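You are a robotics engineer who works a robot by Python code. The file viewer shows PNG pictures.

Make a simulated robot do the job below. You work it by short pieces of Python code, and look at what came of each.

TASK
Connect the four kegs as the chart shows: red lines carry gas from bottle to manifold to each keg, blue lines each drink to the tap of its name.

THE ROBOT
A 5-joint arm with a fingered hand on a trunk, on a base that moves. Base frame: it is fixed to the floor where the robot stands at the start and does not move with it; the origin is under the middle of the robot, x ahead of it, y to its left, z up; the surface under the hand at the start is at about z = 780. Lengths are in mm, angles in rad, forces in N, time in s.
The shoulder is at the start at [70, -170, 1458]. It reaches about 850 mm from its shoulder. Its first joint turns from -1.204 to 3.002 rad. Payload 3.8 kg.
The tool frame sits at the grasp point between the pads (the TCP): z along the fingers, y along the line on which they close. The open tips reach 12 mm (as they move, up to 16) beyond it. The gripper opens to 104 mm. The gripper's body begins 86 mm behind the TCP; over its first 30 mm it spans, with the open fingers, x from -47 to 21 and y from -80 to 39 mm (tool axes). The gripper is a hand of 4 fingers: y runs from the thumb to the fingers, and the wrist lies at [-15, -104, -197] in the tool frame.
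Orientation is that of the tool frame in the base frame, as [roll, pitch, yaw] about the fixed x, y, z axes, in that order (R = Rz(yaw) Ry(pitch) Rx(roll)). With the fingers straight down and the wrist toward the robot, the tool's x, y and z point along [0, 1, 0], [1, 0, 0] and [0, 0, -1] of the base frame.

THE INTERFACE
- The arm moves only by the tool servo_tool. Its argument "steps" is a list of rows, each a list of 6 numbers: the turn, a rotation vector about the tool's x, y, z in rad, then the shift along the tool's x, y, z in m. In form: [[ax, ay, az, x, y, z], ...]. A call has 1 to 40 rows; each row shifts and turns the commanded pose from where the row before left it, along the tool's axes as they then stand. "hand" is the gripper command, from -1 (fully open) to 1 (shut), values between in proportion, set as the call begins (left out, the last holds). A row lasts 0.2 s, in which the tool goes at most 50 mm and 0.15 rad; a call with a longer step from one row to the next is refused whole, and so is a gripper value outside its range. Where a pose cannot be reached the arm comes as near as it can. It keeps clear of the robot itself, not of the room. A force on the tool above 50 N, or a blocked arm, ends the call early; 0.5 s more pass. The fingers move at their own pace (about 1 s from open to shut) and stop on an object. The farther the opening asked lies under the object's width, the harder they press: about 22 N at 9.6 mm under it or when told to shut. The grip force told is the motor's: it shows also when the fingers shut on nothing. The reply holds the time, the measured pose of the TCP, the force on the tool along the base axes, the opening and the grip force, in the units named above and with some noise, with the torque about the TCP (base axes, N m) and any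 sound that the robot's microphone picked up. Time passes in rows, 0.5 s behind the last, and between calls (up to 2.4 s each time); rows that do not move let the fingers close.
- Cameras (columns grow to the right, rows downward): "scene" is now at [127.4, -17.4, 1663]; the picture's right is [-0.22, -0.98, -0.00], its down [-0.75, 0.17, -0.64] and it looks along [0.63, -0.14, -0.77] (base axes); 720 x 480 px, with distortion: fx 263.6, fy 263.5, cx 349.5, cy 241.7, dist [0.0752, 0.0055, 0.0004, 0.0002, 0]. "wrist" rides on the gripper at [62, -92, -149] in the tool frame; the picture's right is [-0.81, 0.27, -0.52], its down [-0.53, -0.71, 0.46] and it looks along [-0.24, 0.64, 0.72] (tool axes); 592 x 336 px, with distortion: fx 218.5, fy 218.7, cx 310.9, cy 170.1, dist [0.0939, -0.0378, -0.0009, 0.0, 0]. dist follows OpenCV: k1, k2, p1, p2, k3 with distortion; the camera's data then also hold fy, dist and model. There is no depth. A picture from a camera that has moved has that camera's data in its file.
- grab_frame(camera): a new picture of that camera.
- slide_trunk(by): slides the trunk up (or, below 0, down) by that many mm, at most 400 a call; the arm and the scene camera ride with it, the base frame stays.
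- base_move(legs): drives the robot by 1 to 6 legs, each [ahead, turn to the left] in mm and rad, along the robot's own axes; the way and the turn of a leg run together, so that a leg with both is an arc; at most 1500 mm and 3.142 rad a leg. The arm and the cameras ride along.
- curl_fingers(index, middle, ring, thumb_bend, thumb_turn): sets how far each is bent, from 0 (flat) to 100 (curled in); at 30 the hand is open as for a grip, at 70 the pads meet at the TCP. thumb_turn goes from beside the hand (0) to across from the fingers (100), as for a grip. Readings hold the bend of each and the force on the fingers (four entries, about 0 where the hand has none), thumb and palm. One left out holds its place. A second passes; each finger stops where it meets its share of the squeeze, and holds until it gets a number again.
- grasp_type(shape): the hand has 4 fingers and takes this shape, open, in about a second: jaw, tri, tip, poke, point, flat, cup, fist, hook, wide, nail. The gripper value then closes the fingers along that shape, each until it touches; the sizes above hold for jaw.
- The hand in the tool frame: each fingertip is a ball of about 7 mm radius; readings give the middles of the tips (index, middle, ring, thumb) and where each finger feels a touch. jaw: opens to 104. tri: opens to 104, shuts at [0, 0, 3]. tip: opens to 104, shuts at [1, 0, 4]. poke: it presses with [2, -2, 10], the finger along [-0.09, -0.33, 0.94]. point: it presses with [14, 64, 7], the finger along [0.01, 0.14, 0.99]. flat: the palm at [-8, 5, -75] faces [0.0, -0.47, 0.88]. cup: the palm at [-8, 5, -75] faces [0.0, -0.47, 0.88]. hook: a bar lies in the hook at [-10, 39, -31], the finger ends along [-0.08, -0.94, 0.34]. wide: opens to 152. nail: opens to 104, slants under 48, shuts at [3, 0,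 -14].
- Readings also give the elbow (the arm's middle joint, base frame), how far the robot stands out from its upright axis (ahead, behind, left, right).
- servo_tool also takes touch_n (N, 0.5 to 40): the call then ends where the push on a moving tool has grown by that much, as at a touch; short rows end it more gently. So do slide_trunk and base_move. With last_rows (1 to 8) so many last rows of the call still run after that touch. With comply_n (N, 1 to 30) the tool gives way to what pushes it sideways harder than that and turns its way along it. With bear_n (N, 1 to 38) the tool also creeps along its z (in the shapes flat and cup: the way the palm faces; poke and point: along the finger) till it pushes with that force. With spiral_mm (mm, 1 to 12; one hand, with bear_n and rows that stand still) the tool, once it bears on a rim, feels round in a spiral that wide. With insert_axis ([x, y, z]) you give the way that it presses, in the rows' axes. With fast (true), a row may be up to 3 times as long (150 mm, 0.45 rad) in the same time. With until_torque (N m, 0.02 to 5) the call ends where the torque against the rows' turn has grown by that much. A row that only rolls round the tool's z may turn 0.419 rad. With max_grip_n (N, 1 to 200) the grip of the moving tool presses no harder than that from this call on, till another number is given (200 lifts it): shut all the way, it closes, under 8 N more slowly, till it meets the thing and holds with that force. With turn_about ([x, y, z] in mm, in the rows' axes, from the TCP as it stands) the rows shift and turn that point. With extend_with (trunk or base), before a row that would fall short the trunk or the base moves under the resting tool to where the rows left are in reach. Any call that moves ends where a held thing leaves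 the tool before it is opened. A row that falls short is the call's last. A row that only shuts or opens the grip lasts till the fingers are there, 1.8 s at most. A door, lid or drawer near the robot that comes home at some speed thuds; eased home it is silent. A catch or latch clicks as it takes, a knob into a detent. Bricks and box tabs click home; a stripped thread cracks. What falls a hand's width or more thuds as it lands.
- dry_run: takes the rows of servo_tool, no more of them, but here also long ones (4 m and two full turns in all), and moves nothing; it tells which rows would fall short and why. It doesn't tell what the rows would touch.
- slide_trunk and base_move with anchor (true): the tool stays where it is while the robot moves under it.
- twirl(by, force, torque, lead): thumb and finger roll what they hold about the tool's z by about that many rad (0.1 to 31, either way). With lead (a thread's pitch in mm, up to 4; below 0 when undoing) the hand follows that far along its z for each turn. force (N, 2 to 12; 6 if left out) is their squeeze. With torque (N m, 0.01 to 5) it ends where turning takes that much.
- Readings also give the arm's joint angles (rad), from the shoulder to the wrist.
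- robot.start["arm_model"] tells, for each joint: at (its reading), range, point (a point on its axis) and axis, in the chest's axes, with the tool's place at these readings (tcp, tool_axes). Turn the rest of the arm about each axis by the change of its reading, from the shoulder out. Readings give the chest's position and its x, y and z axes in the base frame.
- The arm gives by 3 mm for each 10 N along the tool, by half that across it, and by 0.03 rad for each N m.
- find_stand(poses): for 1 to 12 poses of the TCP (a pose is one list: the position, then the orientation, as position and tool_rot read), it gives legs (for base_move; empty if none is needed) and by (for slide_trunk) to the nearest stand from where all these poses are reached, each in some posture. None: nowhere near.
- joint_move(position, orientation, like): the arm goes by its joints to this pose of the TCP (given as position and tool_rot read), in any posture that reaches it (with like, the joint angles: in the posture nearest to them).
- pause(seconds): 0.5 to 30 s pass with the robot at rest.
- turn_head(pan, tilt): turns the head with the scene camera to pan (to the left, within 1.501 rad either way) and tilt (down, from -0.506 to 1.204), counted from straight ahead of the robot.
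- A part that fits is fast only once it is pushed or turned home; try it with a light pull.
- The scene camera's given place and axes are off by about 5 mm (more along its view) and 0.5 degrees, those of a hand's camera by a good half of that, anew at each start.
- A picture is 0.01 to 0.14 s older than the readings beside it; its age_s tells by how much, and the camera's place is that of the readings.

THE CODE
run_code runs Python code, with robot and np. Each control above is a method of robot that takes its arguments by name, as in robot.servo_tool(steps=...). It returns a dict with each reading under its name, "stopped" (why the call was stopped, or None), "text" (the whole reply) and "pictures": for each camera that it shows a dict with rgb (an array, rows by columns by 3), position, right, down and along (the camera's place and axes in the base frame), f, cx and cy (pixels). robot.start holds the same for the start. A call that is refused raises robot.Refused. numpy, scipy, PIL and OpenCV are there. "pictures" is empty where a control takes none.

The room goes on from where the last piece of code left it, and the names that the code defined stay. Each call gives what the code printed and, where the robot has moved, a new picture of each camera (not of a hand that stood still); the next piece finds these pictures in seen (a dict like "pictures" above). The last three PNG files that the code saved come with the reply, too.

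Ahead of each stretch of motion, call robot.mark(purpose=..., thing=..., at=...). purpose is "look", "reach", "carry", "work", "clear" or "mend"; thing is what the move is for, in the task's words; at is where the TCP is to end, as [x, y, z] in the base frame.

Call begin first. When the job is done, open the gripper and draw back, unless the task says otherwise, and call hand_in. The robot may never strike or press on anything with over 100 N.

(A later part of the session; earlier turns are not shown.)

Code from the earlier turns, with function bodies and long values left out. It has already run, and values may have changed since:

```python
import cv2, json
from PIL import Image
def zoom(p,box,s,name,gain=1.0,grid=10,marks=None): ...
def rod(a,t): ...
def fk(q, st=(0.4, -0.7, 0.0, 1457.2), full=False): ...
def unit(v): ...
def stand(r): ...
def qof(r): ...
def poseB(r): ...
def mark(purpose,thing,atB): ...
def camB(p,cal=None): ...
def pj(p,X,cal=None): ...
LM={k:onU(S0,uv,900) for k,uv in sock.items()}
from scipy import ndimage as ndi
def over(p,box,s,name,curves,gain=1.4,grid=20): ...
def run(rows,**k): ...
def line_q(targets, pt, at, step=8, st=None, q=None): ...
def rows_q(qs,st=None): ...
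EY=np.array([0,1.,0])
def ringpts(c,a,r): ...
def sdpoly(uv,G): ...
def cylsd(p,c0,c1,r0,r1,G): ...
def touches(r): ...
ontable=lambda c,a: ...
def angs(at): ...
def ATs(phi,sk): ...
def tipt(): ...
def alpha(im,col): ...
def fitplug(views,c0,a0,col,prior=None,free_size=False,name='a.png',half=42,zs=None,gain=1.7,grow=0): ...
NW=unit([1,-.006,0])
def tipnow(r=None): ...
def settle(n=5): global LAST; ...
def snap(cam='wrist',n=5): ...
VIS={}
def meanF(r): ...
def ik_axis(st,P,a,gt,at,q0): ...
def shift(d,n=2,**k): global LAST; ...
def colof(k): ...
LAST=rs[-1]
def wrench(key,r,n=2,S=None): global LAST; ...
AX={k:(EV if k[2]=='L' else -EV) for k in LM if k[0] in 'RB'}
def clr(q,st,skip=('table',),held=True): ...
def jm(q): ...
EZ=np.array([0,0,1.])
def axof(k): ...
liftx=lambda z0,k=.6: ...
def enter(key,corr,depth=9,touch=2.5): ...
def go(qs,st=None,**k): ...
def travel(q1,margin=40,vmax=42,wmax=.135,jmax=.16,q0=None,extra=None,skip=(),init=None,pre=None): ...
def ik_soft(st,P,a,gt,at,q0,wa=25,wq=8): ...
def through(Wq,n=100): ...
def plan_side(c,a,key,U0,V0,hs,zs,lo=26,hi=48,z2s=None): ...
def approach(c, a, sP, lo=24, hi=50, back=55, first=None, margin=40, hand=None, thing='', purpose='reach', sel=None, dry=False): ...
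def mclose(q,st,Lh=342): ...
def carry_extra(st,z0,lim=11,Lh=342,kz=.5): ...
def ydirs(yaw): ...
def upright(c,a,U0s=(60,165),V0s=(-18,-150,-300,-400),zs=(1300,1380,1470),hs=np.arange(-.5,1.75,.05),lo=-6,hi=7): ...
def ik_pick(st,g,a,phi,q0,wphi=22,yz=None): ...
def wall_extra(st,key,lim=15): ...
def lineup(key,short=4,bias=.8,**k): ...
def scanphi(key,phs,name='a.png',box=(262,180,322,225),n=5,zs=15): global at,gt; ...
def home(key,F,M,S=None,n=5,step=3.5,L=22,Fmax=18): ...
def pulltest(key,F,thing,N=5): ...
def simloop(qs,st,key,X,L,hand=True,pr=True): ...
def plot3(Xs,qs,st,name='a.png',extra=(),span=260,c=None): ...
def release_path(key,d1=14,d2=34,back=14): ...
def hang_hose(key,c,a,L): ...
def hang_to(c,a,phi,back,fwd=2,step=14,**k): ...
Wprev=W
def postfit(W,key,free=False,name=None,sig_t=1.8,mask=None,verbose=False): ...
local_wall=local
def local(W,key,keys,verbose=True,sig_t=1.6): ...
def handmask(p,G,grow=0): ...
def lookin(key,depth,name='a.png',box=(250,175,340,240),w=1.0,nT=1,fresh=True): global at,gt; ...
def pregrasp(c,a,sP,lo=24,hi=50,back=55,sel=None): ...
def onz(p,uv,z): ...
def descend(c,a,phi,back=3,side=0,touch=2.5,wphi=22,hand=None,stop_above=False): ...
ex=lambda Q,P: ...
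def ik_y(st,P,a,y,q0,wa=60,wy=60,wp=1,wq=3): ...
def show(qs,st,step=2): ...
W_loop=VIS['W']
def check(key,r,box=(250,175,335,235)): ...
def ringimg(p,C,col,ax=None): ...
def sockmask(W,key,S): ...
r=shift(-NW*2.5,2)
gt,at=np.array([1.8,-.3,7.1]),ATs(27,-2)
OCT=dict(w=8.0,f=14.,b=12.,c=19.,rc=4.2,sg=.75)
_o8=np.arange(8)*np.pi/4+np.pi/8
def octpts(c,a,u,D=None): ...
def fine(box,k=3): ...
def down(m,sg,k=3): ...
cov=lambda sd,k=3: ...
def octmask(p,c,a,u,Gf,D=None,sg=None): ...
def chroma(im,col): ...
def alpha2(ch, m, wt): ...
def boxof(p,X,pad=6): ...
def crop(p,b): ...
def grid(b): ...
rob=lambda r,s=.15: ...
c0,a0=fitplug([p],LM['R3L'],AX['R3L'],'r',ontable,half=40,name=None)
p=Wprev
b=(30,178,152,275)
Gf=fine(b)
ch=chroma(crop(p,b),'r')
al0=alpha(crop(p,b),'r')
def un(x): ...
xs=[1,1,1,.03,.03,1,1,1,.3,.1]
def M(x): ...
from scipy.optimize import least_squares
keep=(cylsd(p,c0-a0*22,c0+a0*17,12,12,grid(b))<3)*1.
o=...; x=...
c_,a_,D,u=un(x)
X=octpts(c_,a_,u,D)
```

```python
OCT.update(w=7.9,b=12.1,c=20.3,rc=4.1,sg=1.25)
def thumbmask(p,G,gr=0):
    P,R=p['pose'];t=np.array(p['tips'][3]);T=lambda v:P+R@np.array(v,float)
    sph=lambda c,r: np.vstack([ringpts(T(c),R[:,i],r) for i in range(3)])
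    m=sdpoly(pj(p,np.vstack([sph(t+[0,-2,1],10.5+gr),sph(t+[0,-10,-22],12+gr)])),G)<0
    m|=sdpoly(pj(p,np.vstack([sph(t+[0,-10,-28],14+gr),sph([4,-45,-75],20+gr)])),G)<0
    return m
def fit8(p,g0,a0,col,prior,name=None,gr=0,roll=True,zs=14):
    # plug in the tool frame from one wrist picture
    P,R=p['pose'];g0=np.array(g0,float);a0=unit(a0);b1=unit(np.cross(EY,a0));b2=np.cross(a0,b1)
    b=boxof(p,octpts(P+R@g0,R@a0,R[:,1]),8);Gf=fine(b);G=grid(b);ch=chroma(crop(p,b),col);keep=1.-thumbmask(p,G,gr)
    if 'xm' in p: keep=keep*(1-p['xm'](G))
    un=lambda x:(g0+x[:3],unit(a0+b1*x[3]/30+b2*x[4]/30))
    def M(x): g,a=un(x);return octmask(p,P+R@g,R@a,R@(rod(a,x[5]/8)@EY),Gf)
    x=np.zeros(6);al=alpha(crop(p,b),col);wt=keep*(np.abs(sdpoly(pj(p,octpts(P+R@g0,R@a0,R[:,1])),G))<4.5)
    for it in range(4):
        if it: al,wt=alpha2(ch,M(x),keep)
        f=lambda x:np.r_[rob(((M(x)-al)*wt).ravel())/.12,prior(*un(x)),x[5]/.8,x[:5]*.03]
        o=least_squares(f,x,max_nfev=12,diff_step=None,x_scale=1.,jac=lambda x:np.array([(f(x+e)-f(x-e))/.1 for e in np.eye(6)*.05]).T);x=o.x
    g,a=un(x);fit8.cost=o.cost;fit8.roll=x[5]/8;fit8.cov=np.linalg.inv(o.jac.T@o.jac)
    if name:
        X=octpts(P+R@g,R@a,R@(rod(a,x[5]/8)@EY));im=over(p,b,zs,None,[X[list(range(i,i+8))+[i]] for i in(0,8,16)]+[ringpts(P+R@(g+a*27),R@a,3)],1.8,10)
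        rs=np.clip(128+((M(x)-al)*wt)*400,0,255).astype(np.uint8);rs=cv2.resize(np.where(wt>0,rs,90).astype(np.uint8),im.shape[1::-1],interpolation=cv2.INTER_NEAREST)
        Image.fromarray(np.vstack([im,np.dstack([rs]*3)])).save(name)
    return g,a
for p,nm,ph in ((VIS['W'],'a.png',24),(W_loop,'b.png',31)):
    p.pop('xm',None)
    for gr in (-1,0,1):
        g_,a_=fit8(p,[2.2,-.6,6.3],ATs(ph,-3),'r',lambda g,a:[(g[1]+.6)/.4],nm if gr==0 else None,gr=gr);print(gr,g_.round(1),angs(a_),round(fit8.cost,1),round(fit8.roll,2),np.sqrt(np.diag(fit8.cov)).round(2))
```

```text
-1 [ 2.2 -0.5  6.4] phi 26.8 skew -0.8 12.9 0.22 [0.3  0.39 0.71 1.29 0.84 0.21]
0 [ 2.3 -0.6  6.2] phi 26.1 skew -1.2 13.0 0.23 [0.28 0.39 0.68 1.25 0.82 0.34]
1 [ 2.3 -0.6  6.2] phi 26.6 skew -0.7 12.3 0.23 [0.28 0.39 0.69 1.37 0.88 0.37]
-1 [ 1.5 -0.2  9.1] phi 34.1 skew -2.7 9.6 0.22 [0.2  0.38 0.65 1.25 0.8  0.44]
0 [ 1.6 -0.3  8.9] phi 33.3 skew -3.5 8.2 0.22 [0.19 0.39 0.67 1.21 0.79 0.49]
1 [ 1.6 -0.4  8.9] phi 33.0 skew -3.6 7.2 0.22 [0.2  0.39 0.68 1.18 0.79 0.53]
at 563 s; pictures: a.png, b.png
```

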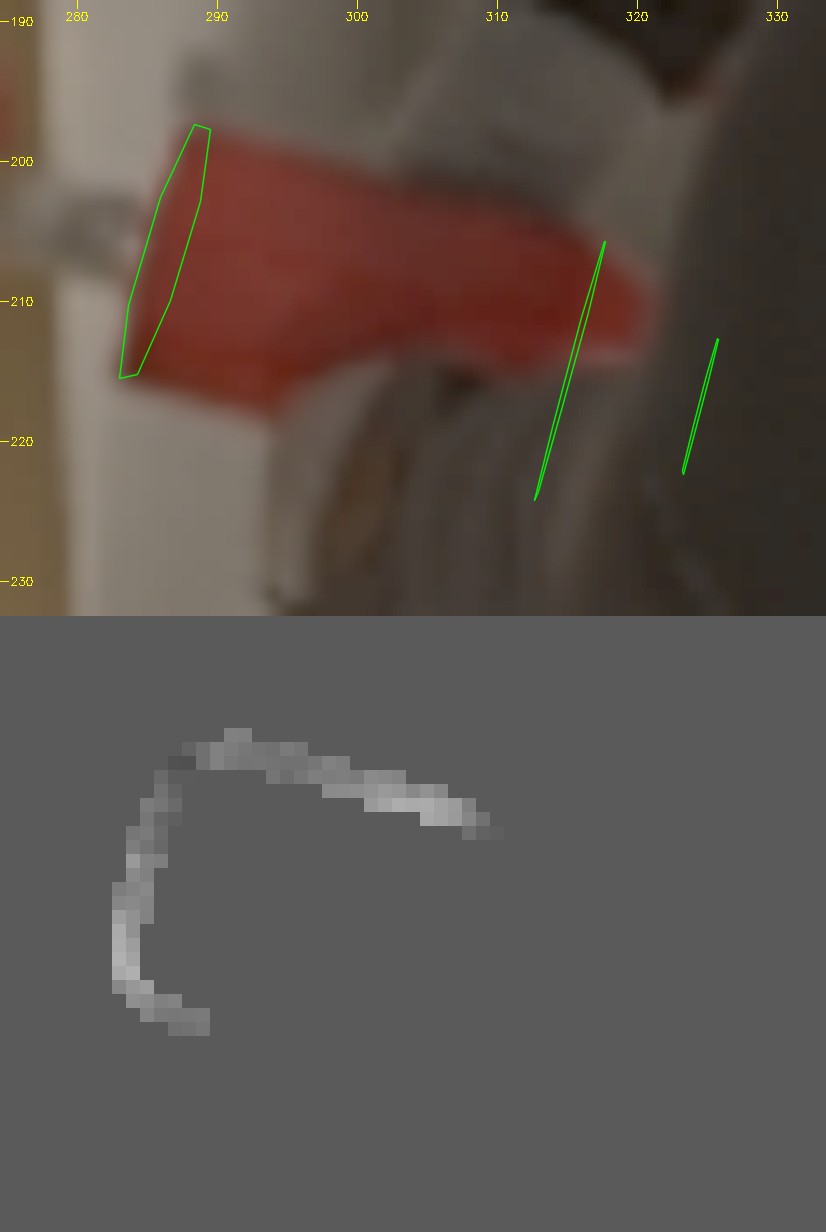

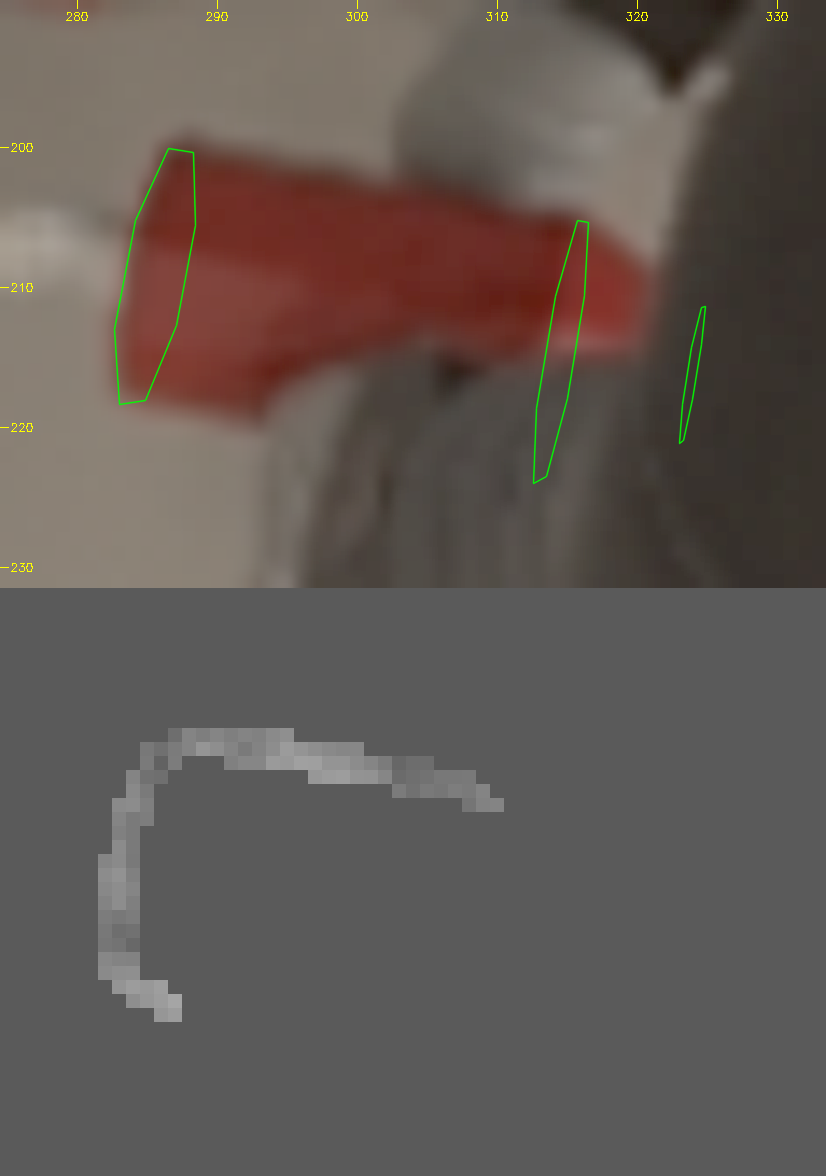

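```python
def local(W,key,keys,verbose=True,sig_t=1.6):
    if key[0]!='k': return local_wall(W,key,[k for k in keys if k not in USED],verbose,sig_t)
    P,R=W['pose'];return postfit(W,key,mask=(P+R@gt,R@at),verbose=verbose)
USED={'gL','kLg','gasin','bot'}
def near(key): return sorted([k for k in LM if k[0] in 'gtk' and len(k)<4],key=lambda k:np.linalg.norm(LM[k]-LM[key]))[:12]
W=VIS['W'];S_=local(W,'gC',near('gC'));P,R=W['pose']
S=snap('scene',12)
print({k:(ringimg(S,LM[k],colof(k))[0]-pj(S,LM[k])).round(2) for k in('tC','tT','gC')})
sh=LM['gC']-S_
for ph,sk in((22,-4.5),(26,-1.2)):
    cc=P+R@np.array([2.3,-.6,6.2])+sh;aa=R@ATs(ph,sk);print((cc+aa*27-LM['gC']).round(1),(cc-LM['gC']).round(1),pj(S,cc-aa*12).round(2),pj(S,cc+aa*14).round(2))
X=octpts(cc,aa,R[:,1]);over(S,(385,200,415,232),28,'a.png',[X[list(range(i,i+8))+[i]] for i in(0,8,16)]+[ringpts(LM['gC'],NW,12)],1.6,5)
Image.fromarray(zoom(S,(385,200,415,232),28,None,1.9,5)).save('b.png')
```

```text
local [-0.5  1.3 -0. ] {'gC': ([0.7, 1.2], np.float64(0.88)), 'kLo': ([0.2, 0.2], 0.96)}
{'tC': array([0.05, 0.06]), 'tT': array([0.12, 0.04]), 'gC': array([-4.  , -1.78])}
[-2.9 -4.9  2. ] [-29.3   0.2  -0.7] [397.4  219.74] [397.72 213.56]
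[-2.5 -3.5  0. ] [-29.3   0.2  -0.7] [397.66 219.55] [397.43 213.79]
at 567 s; pictures: a.png, b.png
```

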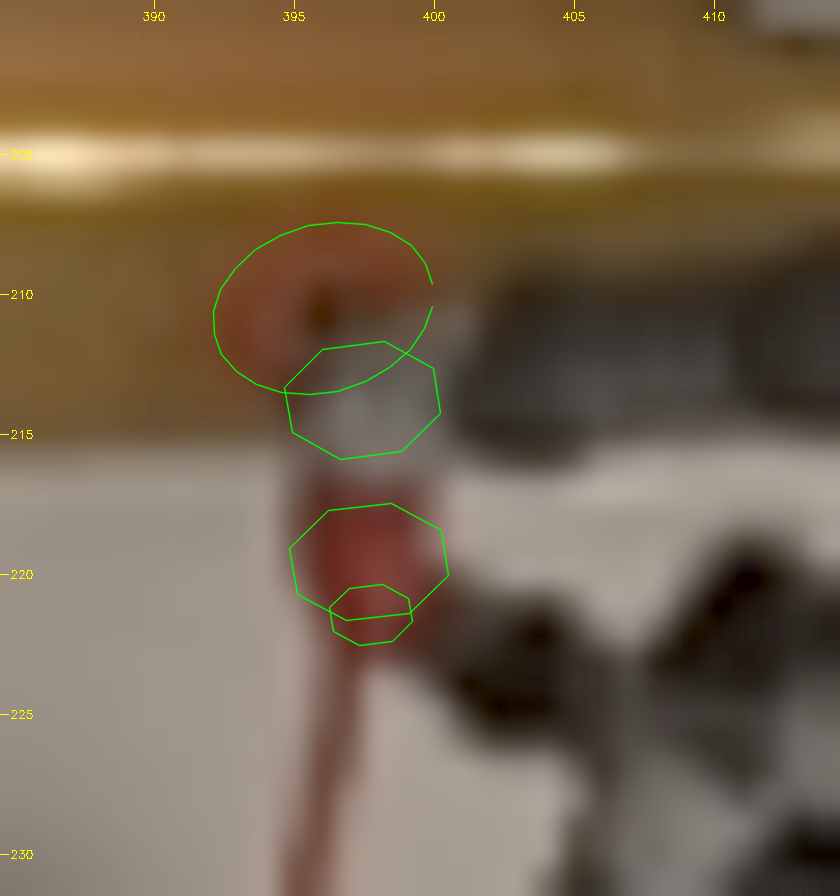

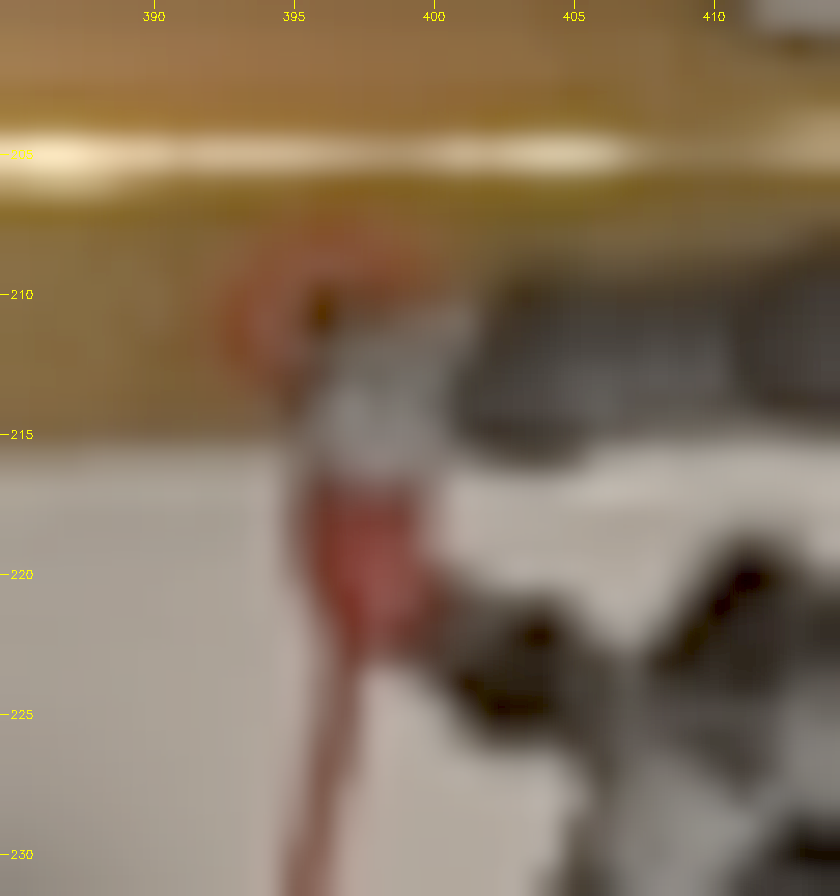

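```python
gt,at=np.array([2.5,-.6,6.2]),ATs(23,-3.6);st=stand(LAST)
tip=P+R@tipt();VIS.update(tip=tip,S=S_,a=R@at);VIS['off']=tipnow()[0]-tip+(S_-LM['gC']);print((tip-S_).round(1),(R@at).round(3))
for ph in (23,26,28):
    for d in (-3,13):
        a_=ATs(ph,-3.6);q,e=ik_axis(st,LM['gC']+NW*d,NW,gt+a_*27,a_,qof(LAST));print(ph,d,q.round(2),round(e,1),clr(q,st),fk(q,st)[1][:,1].round(2),round(jm(q),2))
```

```text
[-2.6 -4.7  1.5] [ 0.981 -0.178  0.08 ]
23 -3 [-0.93  1.97  1.31  0.55 -1.71] 0.0 (11, 'tapbar', 23) [-0.06 -0.34 -0.94] 0.21
23 13 [-0.98  2.05  1.25  0.55 -1.67] 0.0 (-2, 'tapbar', 23) [-0.07 -0.41 -0.91] 0.15
26 -3 [-0.9   1.94  1.35  0.49 -1.69] 0.0 (20, 'tapbar', 23) [-0.06 -0.31 -0.95] 0.23
26 13 [-0.95  2.02  1.3   0.48 -1.65] 0.0 (4, 'tapbar', 23) [-0.07 -0.38 -0.92] 0.18
28 -3 [-0.88  1.92  1.38  0.45 -1.68] 0.0 (25, 'tapbar', 23) [-0.06 -0.29 -0.96] 0.25
28 13 [-0.94  2.    1.33  0.44 -1.64] 0.0 (10, 'tapbar', 23) [-0.06 -0.36 -0.93] 0.2
at 567 s; pictures: none, as the robot has not moved
```

```python
def tip_with(targets,ax,phi,step=3,sk=None):
    # move the real pin tip to the targets, with the hand held as for a plug at angle phi
    a_=ATs(phi,np.degrees(np.arcsin(at[1])) if sk is None else sk)
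    return line_q([(np.array(t)+VIS['off'],ax) for t in targets],tipt(),a_,step)
mark('mend','red CIDER gas line plug into the CIDER gas outlet',poseB(LAST)[0]+[3,4,-1])
qs=tip_with([LM['gC']-NW*2.6+[0,.4,0]],NW,29.5,3);r=run(rows_q(qs))
W=snap(n=8);P,R=W['pose'];S_=local(W,'gC',near('gC'));tip=P+R@tipt();print((tip-S_).round(1),(R@at).round(3))
VIS.update(tip=tip,S=S_,a=R@at,W=W,ray=unit(S_-camB(W)[0]));VIS['off']=tipnow()[0]-tip+(S_-LM['gC'])
S=snap('scene',12);cc=P+R@gt+LM['gC']-S_
X=octpts(cc,R@at,R[:,1]);over(S,(385,200,415,232),24,'b.png',[X[list(range(i,i+8))+[i]] for i in(0,8,16)]+[ringpts(LM['gC'],NW,12)],1.6,5)
over(W,(260,183,305,222),20,'a.png',[ringpts(S_,NW,12),ringpts(S_,NW,4.75),ringpts(tip,R@at,3)],2.2,5);
```

```text
t=568.2 stop=None P=[ 883.4 -165.5 1082.9] F=[-0.1 -0.   0.5] T=[-0.    0.01  0.  ] w=13.5 gf=9.7 q=[-0.867  1.909  1.407  0.407 -1.667] st=[ 164.803  -17.971    0.566 1378.7  ]
    ['touch: [[-0.3, 8.2, 3.0], -, -, [-0.2, -8.1, 3.7]]', "joints allow a turn about the tool's z of: [0.0, 0.0]"]
   local [-0.6  1.4 -0.3] {'gC': ([0.8, 1.2], np.float64(0.87)), 'kLo': ([-0.1, 0.3], 0.97)}
[-2.9  1.3 -0.8] [ 0.993 -0.113  0.032]
at 572 s; pictures: scene, wrist, b.png, a.png
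```

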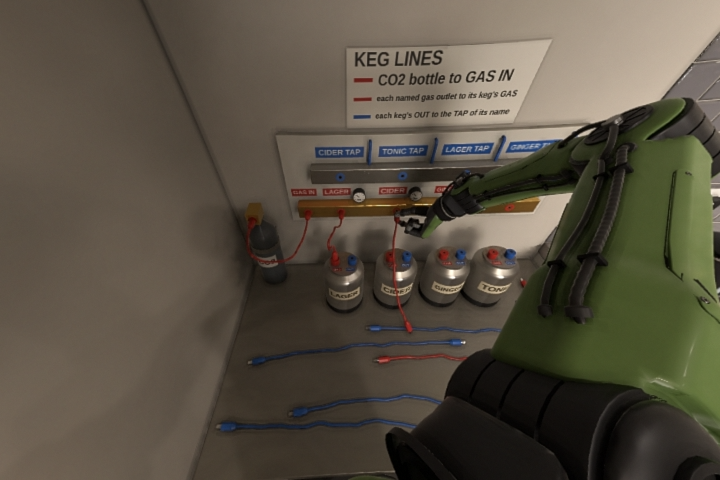

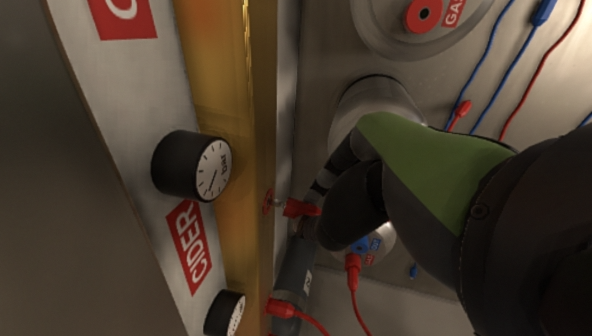

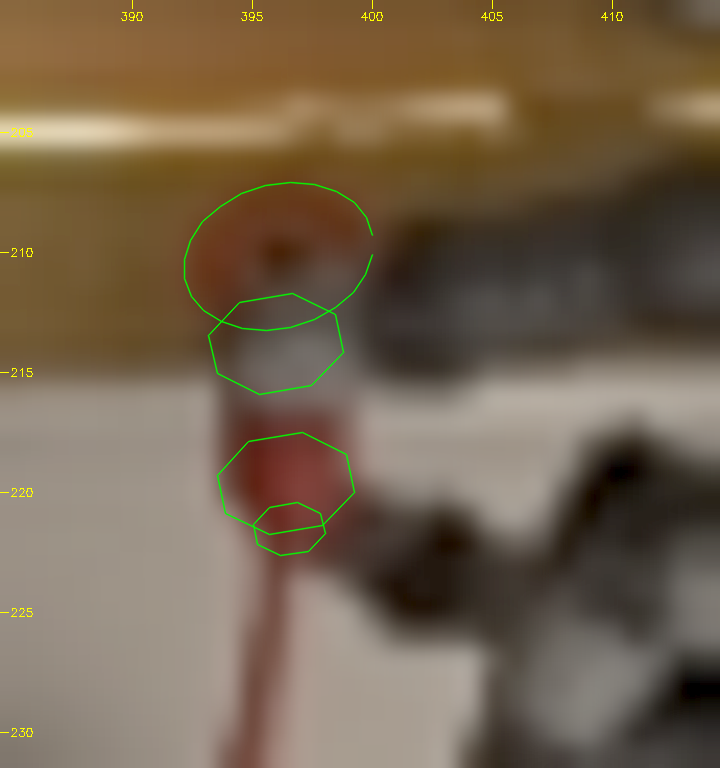

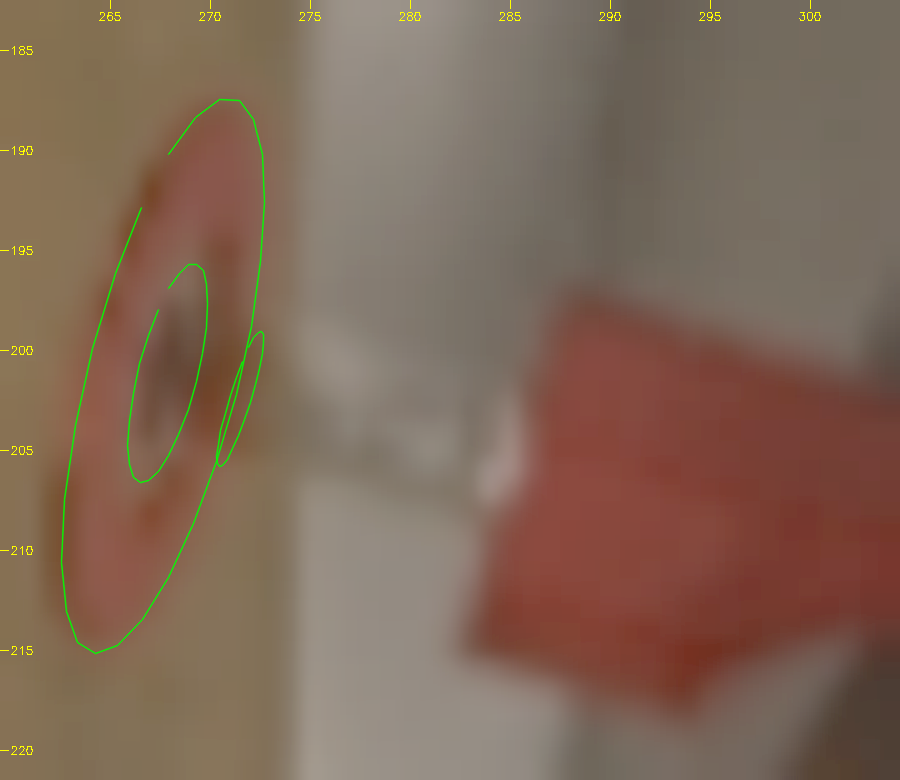

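```python
for ph0 in (16,19,22,25):
    g_,a_=fit8(W,[2.4,-.6,6.2],ATs(ph0,-4),'r',lambda g,a:[(g[1]+.6)/.3,(np.degrees(np.arctan2(a[2],a[0]))-ph0)/.3],'a.png' if ph0==19 else None)
    print(g_.round(1),angs(a_),round(fit8.cost,1),round(fit8.roll,2),(P+R@(g_+a_*27)-S_).round(1),pj(S,P+R@(g_-a_*20)+LM['gC']-S_).round(2))
print(LAST['fingertips'])
```

```text
[ 3.1 -0.5  6.8] phi 16.2 skew -6.6 16.4 0.24 [-2.7 -1.1  1.3] [395.67 221.7 ]
[ 3.1 -0.5  6.7] phi 19.0 skew -5.2 13.7 0.24 [-2.5 -0.1  0.3] [395.99 221.55]
[ 2.8 -0.5  6.5] phi 22.0 skew -3.6 12.9 0.23 [-2.6  1.  -0.7] [396.35 221.43]
[ 2.5 -0.5  6.3] phi 25.0 skew -1.8 13.9 0.23 [-2.8  2.1 -1.9] [396.68 221.29]
[[0.7, 11.4, 4.5], [-8.3, -1.6, -58.8], [-25.2, -4.2, -66.4], [0.0, -13.1, 2.4]]
at 572 s; pictures: a.png
```

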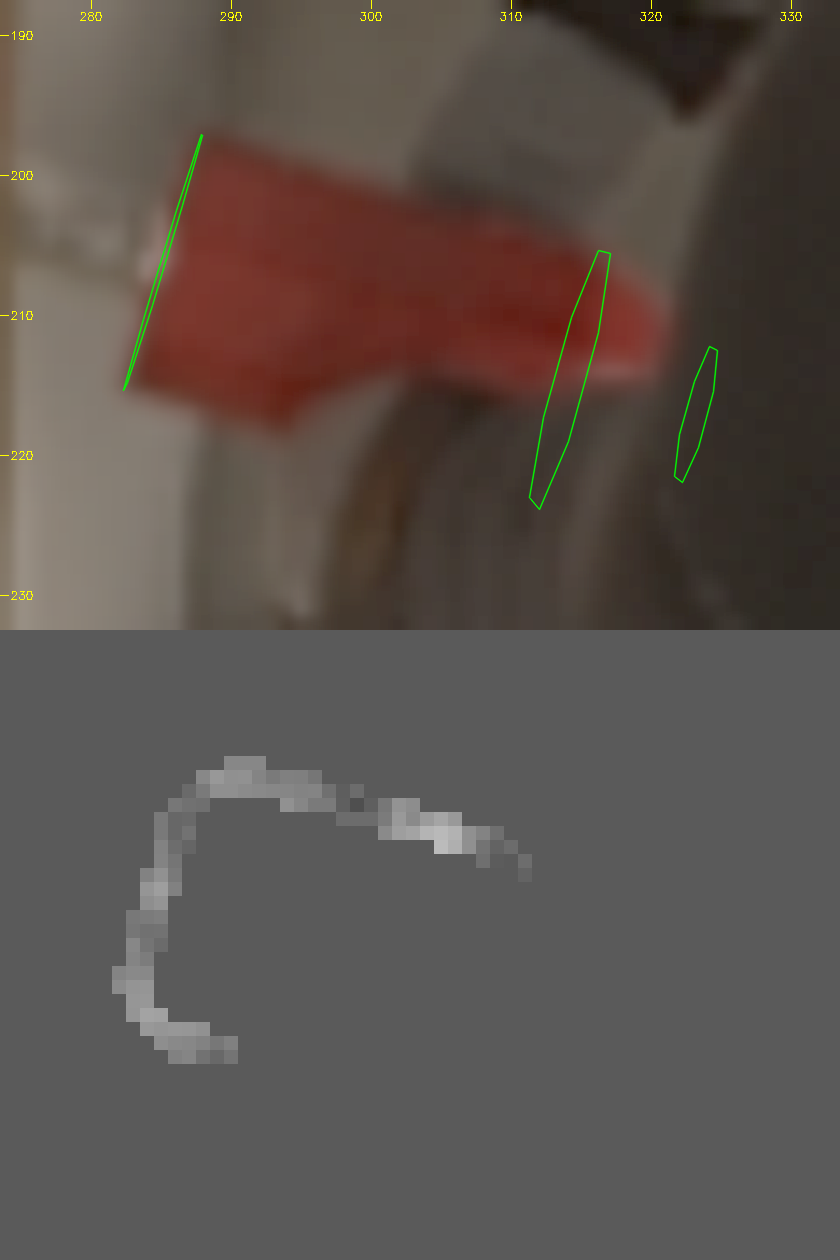

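```python
gt,at=np.array([3.,-.5,6.6]),ATs(20,-4.7);VIS['tip']=P+R@tipt()
r=enter('gC',[0,.3,0],depth=8,touch=2.2)
F,M=check('gC',r)
Image.fromarray(zoom(VIS['Wc'],(260,183,305,222),20,None,2.4,5)).save('b.png')
```

```text
t=575.8 stop=stopped in row 6: the force on the tool changed by as much as was asked; the commanded pose now lies on the row's line, as far along as the tool got P=[ 886.6 -166.4 1082.8] F=[-0.7  0.1 -0.6] T=[0.02 0.02 0.04] w=12.3 gf=12.6 q=[-0.888  1.937  1.393  0.407 -1.644] st=[ 164.358  -18.431    0.566 1379.7  ]
    ['touch: [[-0.2, 7.2, 4.1], -, -, [0.8, -8.0, 2.6]]', "joints allow a turn about the tool's z of: [0.0, 0.0]", "stopped in row 6: the force on the tool changed by as much as was asked; the commanded pose now lies on the row's line, as far along as the tool got"]
   went [ 3.2 -0.9 -0.4] depth 0.7
   F [-0.3  0.5 -0.9] M [ 23. -13.   7.] [] tip-sock [ 1.1 -0.6  0.3] 9.4
at 576 s; pictures: scene, wrist, a.png, b.png
```

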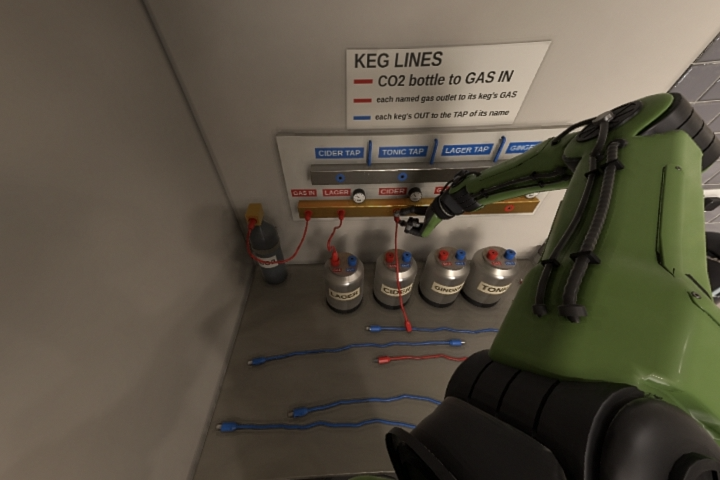

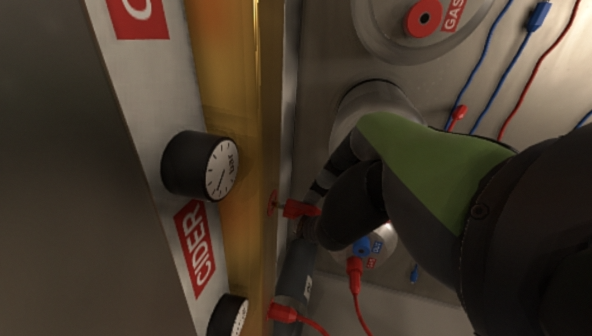

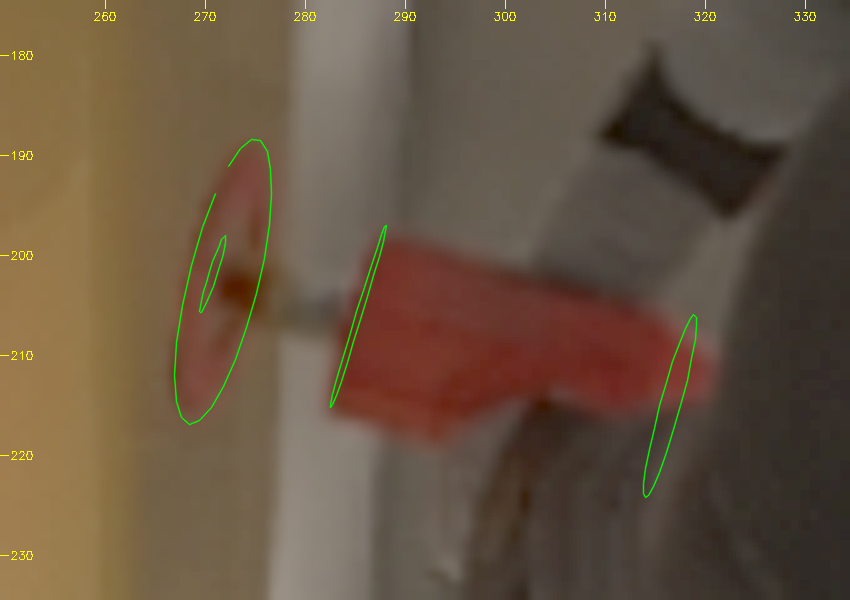

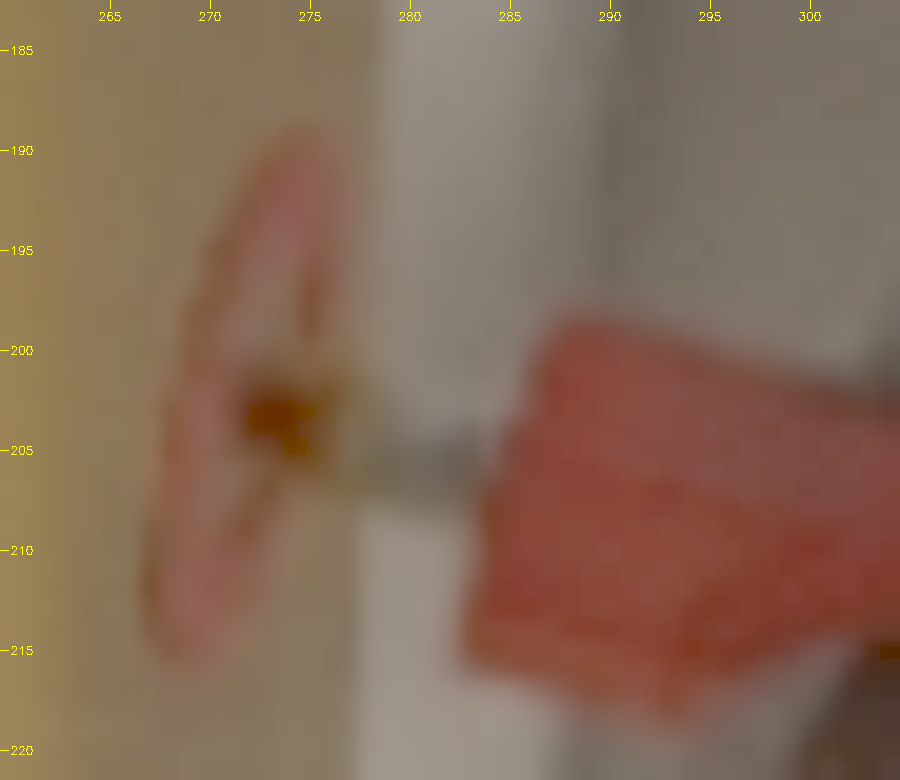

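```python
mark('work','red CIDER gas line plug into the CIDER gas outlet',poseB(LAST)[0]+[12,-4,0])
r=shift([3.5,-1.8,0],3);F,M=check('gC',r)
Image.fromarray(zoom(VIS['Wc'],(260,183,305,222),20,None,2.4,5)).save('b.png')
```

```text
F [-3.1  0.  -0.7] M [19. -3. 22.] [] tip-sock [ 3.4 -1.3 -0.1] 21.0
at 578 s; pictures: scene, wrist, a.png, b.png
```

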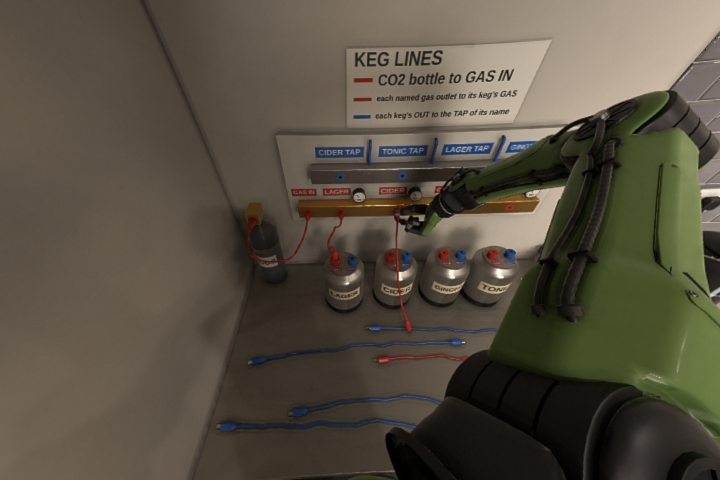

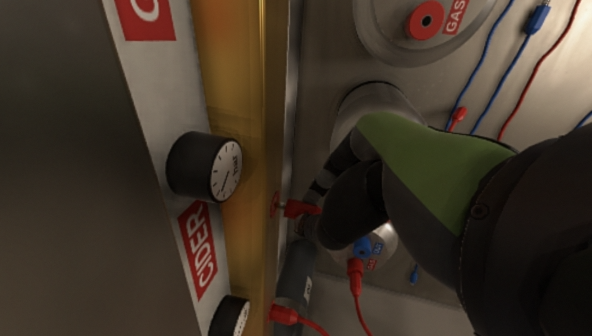

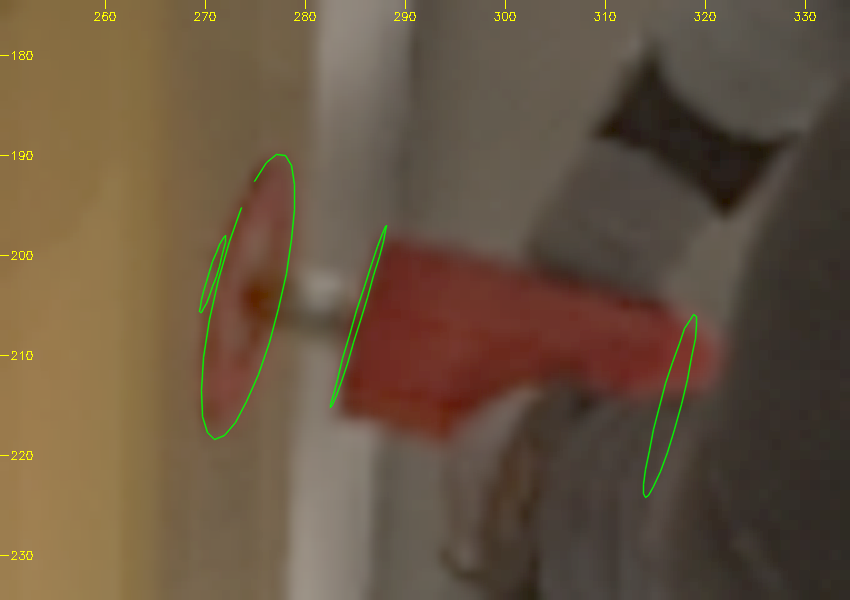

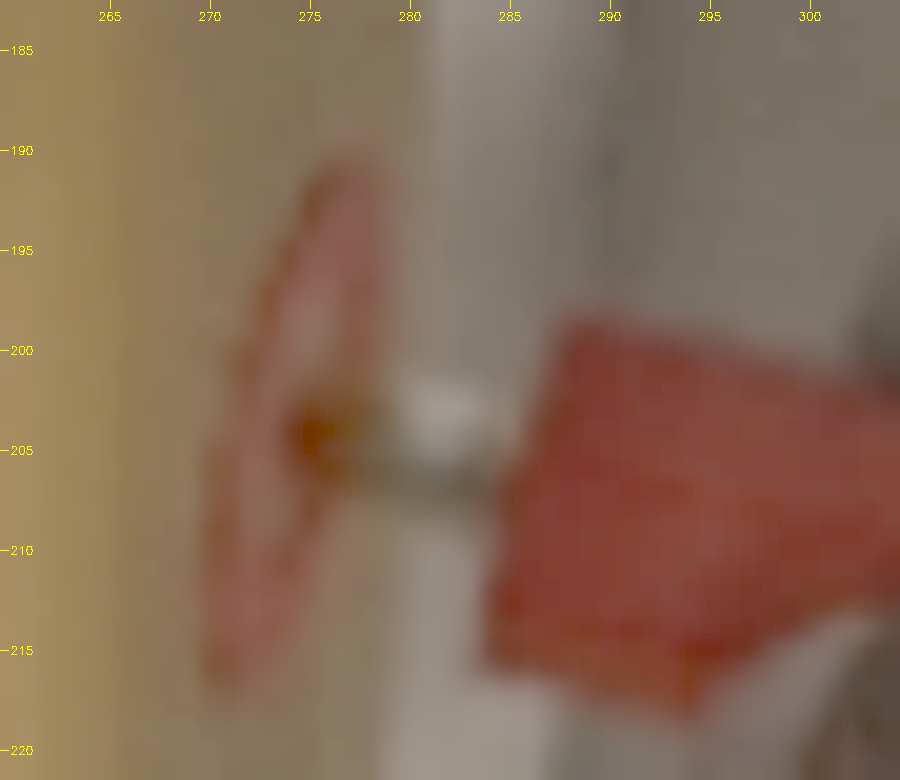

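```python
def lookin(key,depth,name='a.png',box=(250,175,340,240),w=1.0,nT=0,fresh=False):
    global gt,at
    ax=axof(key);T=settle(nT)[0] if nT else touches(LAST);W=snap(n=4);P,R=W['pose'];S=local(W,key,near(key),verbose=False);sockmask(W,key,S)
    tp=np.array(LAST['fingertips']);ym=(tp[0][1]+tp[3][1])/2+.5
    if T and T[0] is not None and T[3] is not None: ym=(ym+(T[0][1]+T[3][1])/2)/2
    St,axt=R.T@(S-P),R.T@ax
    def pr(g,a):
        d=g+a*((St-g)@axt/(a@axt))-St;return [(g[1]-ym)/.5]+list(d/.7)+[(((g+a*27-St)@axt)-depth)*.3]
    g_,a_=fit8(W,St-axt*(27-depth),axt,colof(key),pr);c=P+R@g_;a=R@a_;tip=c+a*27
    if fresh: gt,at=g_,a_
    VIS.update(tip=tip,W=W,T=T,a=a,S=S,c=c)
    print('   in hand',g_.round(1),angs(a_),'tip-sock',(tip-S).round(1),'centre-sock',(c-S).round(1),'axis',a.round(3),'cost',round(fit8.cost,1))
    X=octpts(c,a,R[:,1]);over(W,box,10,name,[X[list(range(i,i+8))+[i]] for i in(0,8)]+[ringpts(S,ax,12)],1.9,10)
lookin('gC',2.3)
```

```text
in hand [ 2.4 -0.4  7.3] phi 21.1 skew -4.2 tip-sock [ 3.3 -0.1 -0.9] centre-sock [-23.4   3.7  -2. ] axis [ 0.989 -0.14   0.043] cost 17.4
at 578 s; pictures: a.png
```

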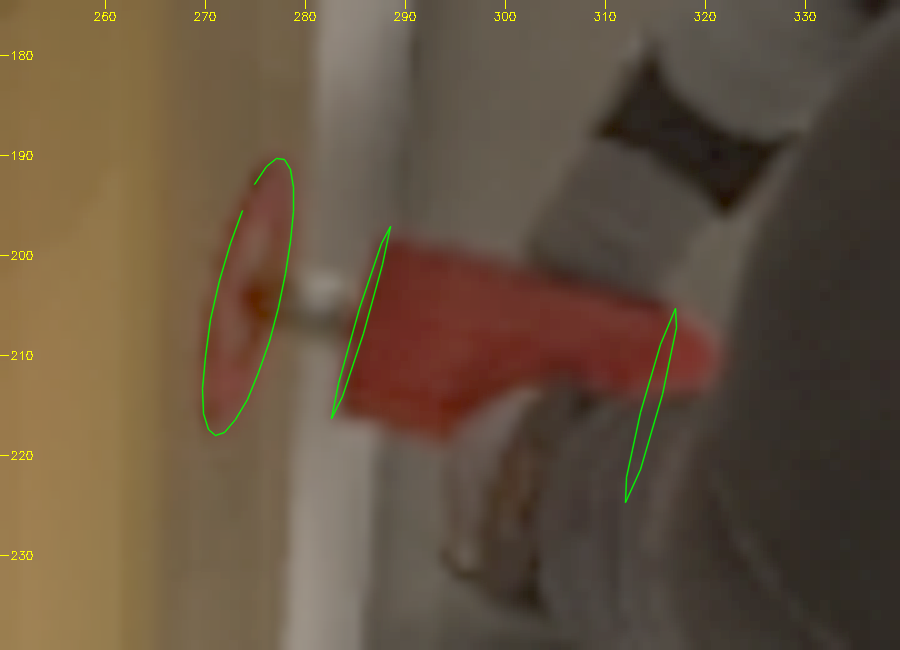

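```python
r=shift([3,-4.5,3.2],3);F,M,h=wrench('gC',r,1,S=VIS['S']);print(F.round(1),M.round(),h,LAST['fingertips'])
lookin('gC',5);print(clr(qof(LAST),stand(LAST)))
```

```text
[-2.8  1.6 -3.1] [-21. -68.  -1.] [] [[0.7, 11.4, 4.5], [-7.1, -2.1, -57.9], [-25.2, -4.2, -66.4], [0.4, -11.3, 1.9]]
   in hand [2.  0.2 7.7] phi 27.4 skew -1.8 tip-sock [ 6.4 -0.3 -0.5] centre-sock [-20.5   1.    0.4] axis [ 0.998 -0.049 -0.034] cost 10.0
(18, 'tapbar', 23)
at 580 s; pictures: scene, wrist, a.png
```

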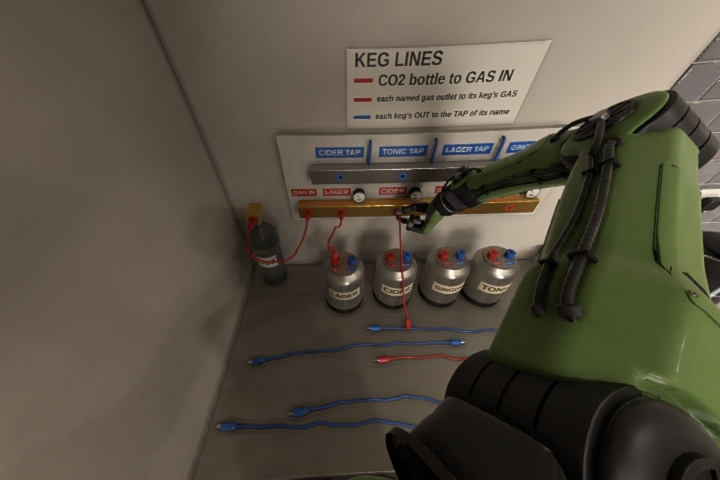

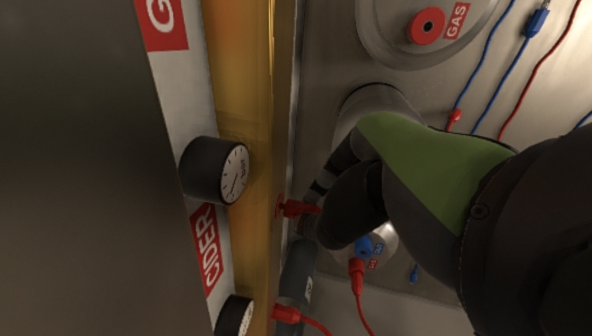

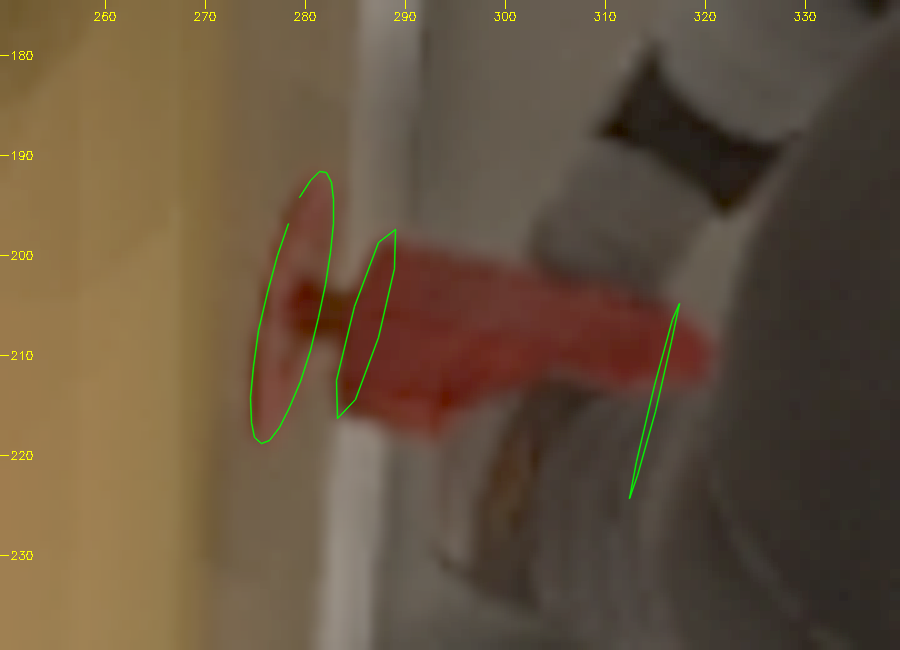

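```python
r=shift([6,-1.2,.8],3);F,M,h=wrench('gC',r,1,S=VIS['S']);print(F.round(1),M.round(),h,LAST['fingertips'])
sn=bool(h)
if not sn: F,M,sn=home('gC',F,M,VIS['S'],n=3,Fmax=20)
lookin('gC',12 if sn else 8);print(clr(qof(LAST),stand(LAST)))
```

```text
[-10.    0.5  -3.2] [-24. -37. -16.] [] [[0.7, 11.4, 4.5], [-7.9, -1.6, -59.4], [-25.2, -4.2, -66.4], [0.1, -11.7, 2.7]]
  cmd [ 3.5  0.2 -0.5] F [-10.6   1.5  -2.6] M [  0. -36. -28.] went [ 2.8  0.2 -0.8] tips [0.7, 11.4, 4.5] [-0.2, -11.9, 2.1] 21.2 []
  cmd [ 3.5  0.4 -0.5] F [-13.4   1.2  -1.5] M [ -7. -38. -33.] went [3.3 1.3 0.5] tips [0.7, 11.4, 4.5] [0.0, -12.2, 2.1] 20.9 ['heard: snap']
   in hand [-2.3  0.4  6.4] phi 25.6 skew -6.5 tip-sock [10.2  0.4  1.1] centre-sock [-16.7   1.7  -0.2] axis [ 0.998 -0.048  0.049] cost 2.5
(10, 'tapbar', 23)
at 586 s; pictures: scene, wrist, a.png
```

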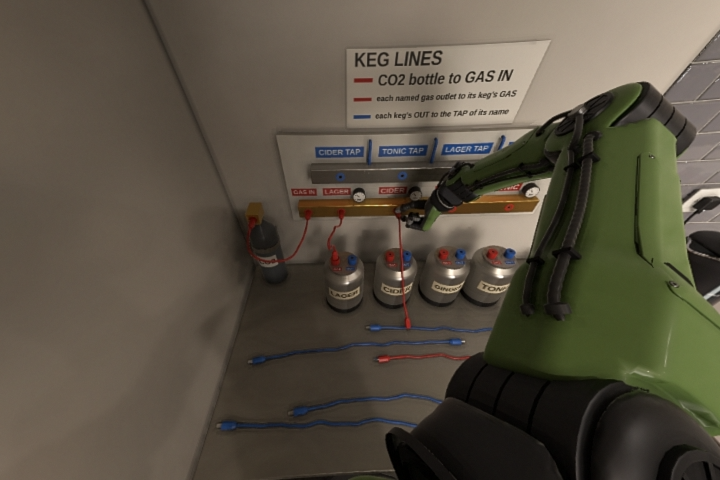

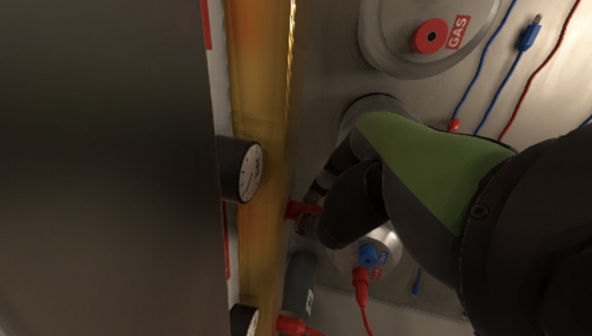

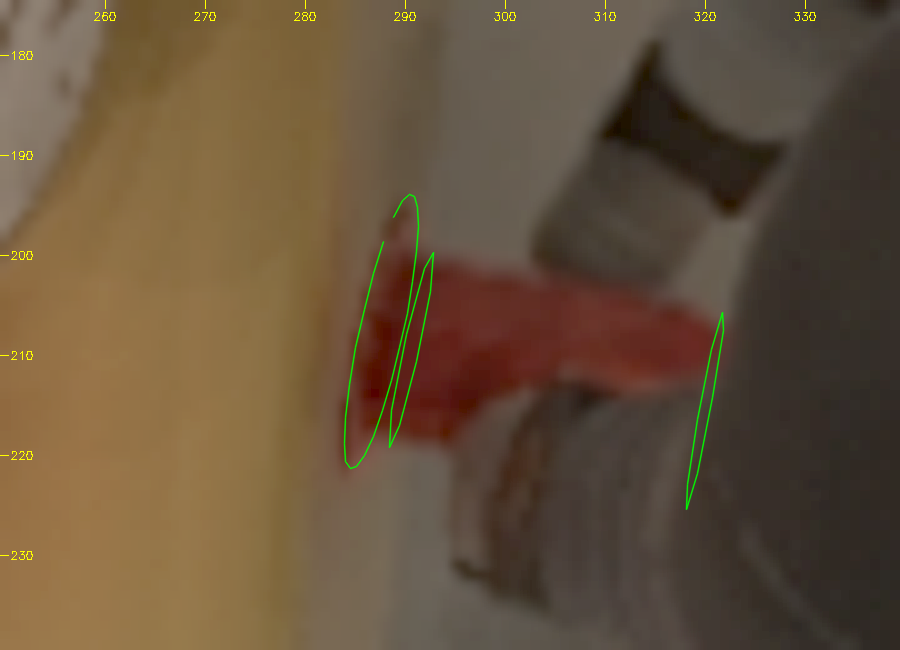

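```python
F=pulltest('gC',F,'the plug in the CIDER gas outlet',N=5)
W=snap(n=3);over(W,(250,175,335,235),10,'a.png',[],1.9,10)
S0=snap('scene',8)
c0=np.array([707,-205,808.]);a0=unit([-.2,-.1,-.95])
c,a=fitplug([S0],c0,a0,'r',lambda c,a:[(c[2]+27*a[2]-783)*1.,(a[2]+.95)*5],half=32,name='b.png');print(c.round(1),a.round(2))
```

```text
pull [ 3.2  2.8 -2.1] moved [-1.6 -0.8 -0.5] [] [19.9, 0.1, 0.0, 0.1, 18.7, 0.0]
[ 692.7 -200.3  804.7] [-0.58 -0.12 -0.8 ]
at 587 s; pictures: scene, wrist, a.png, b.png
```

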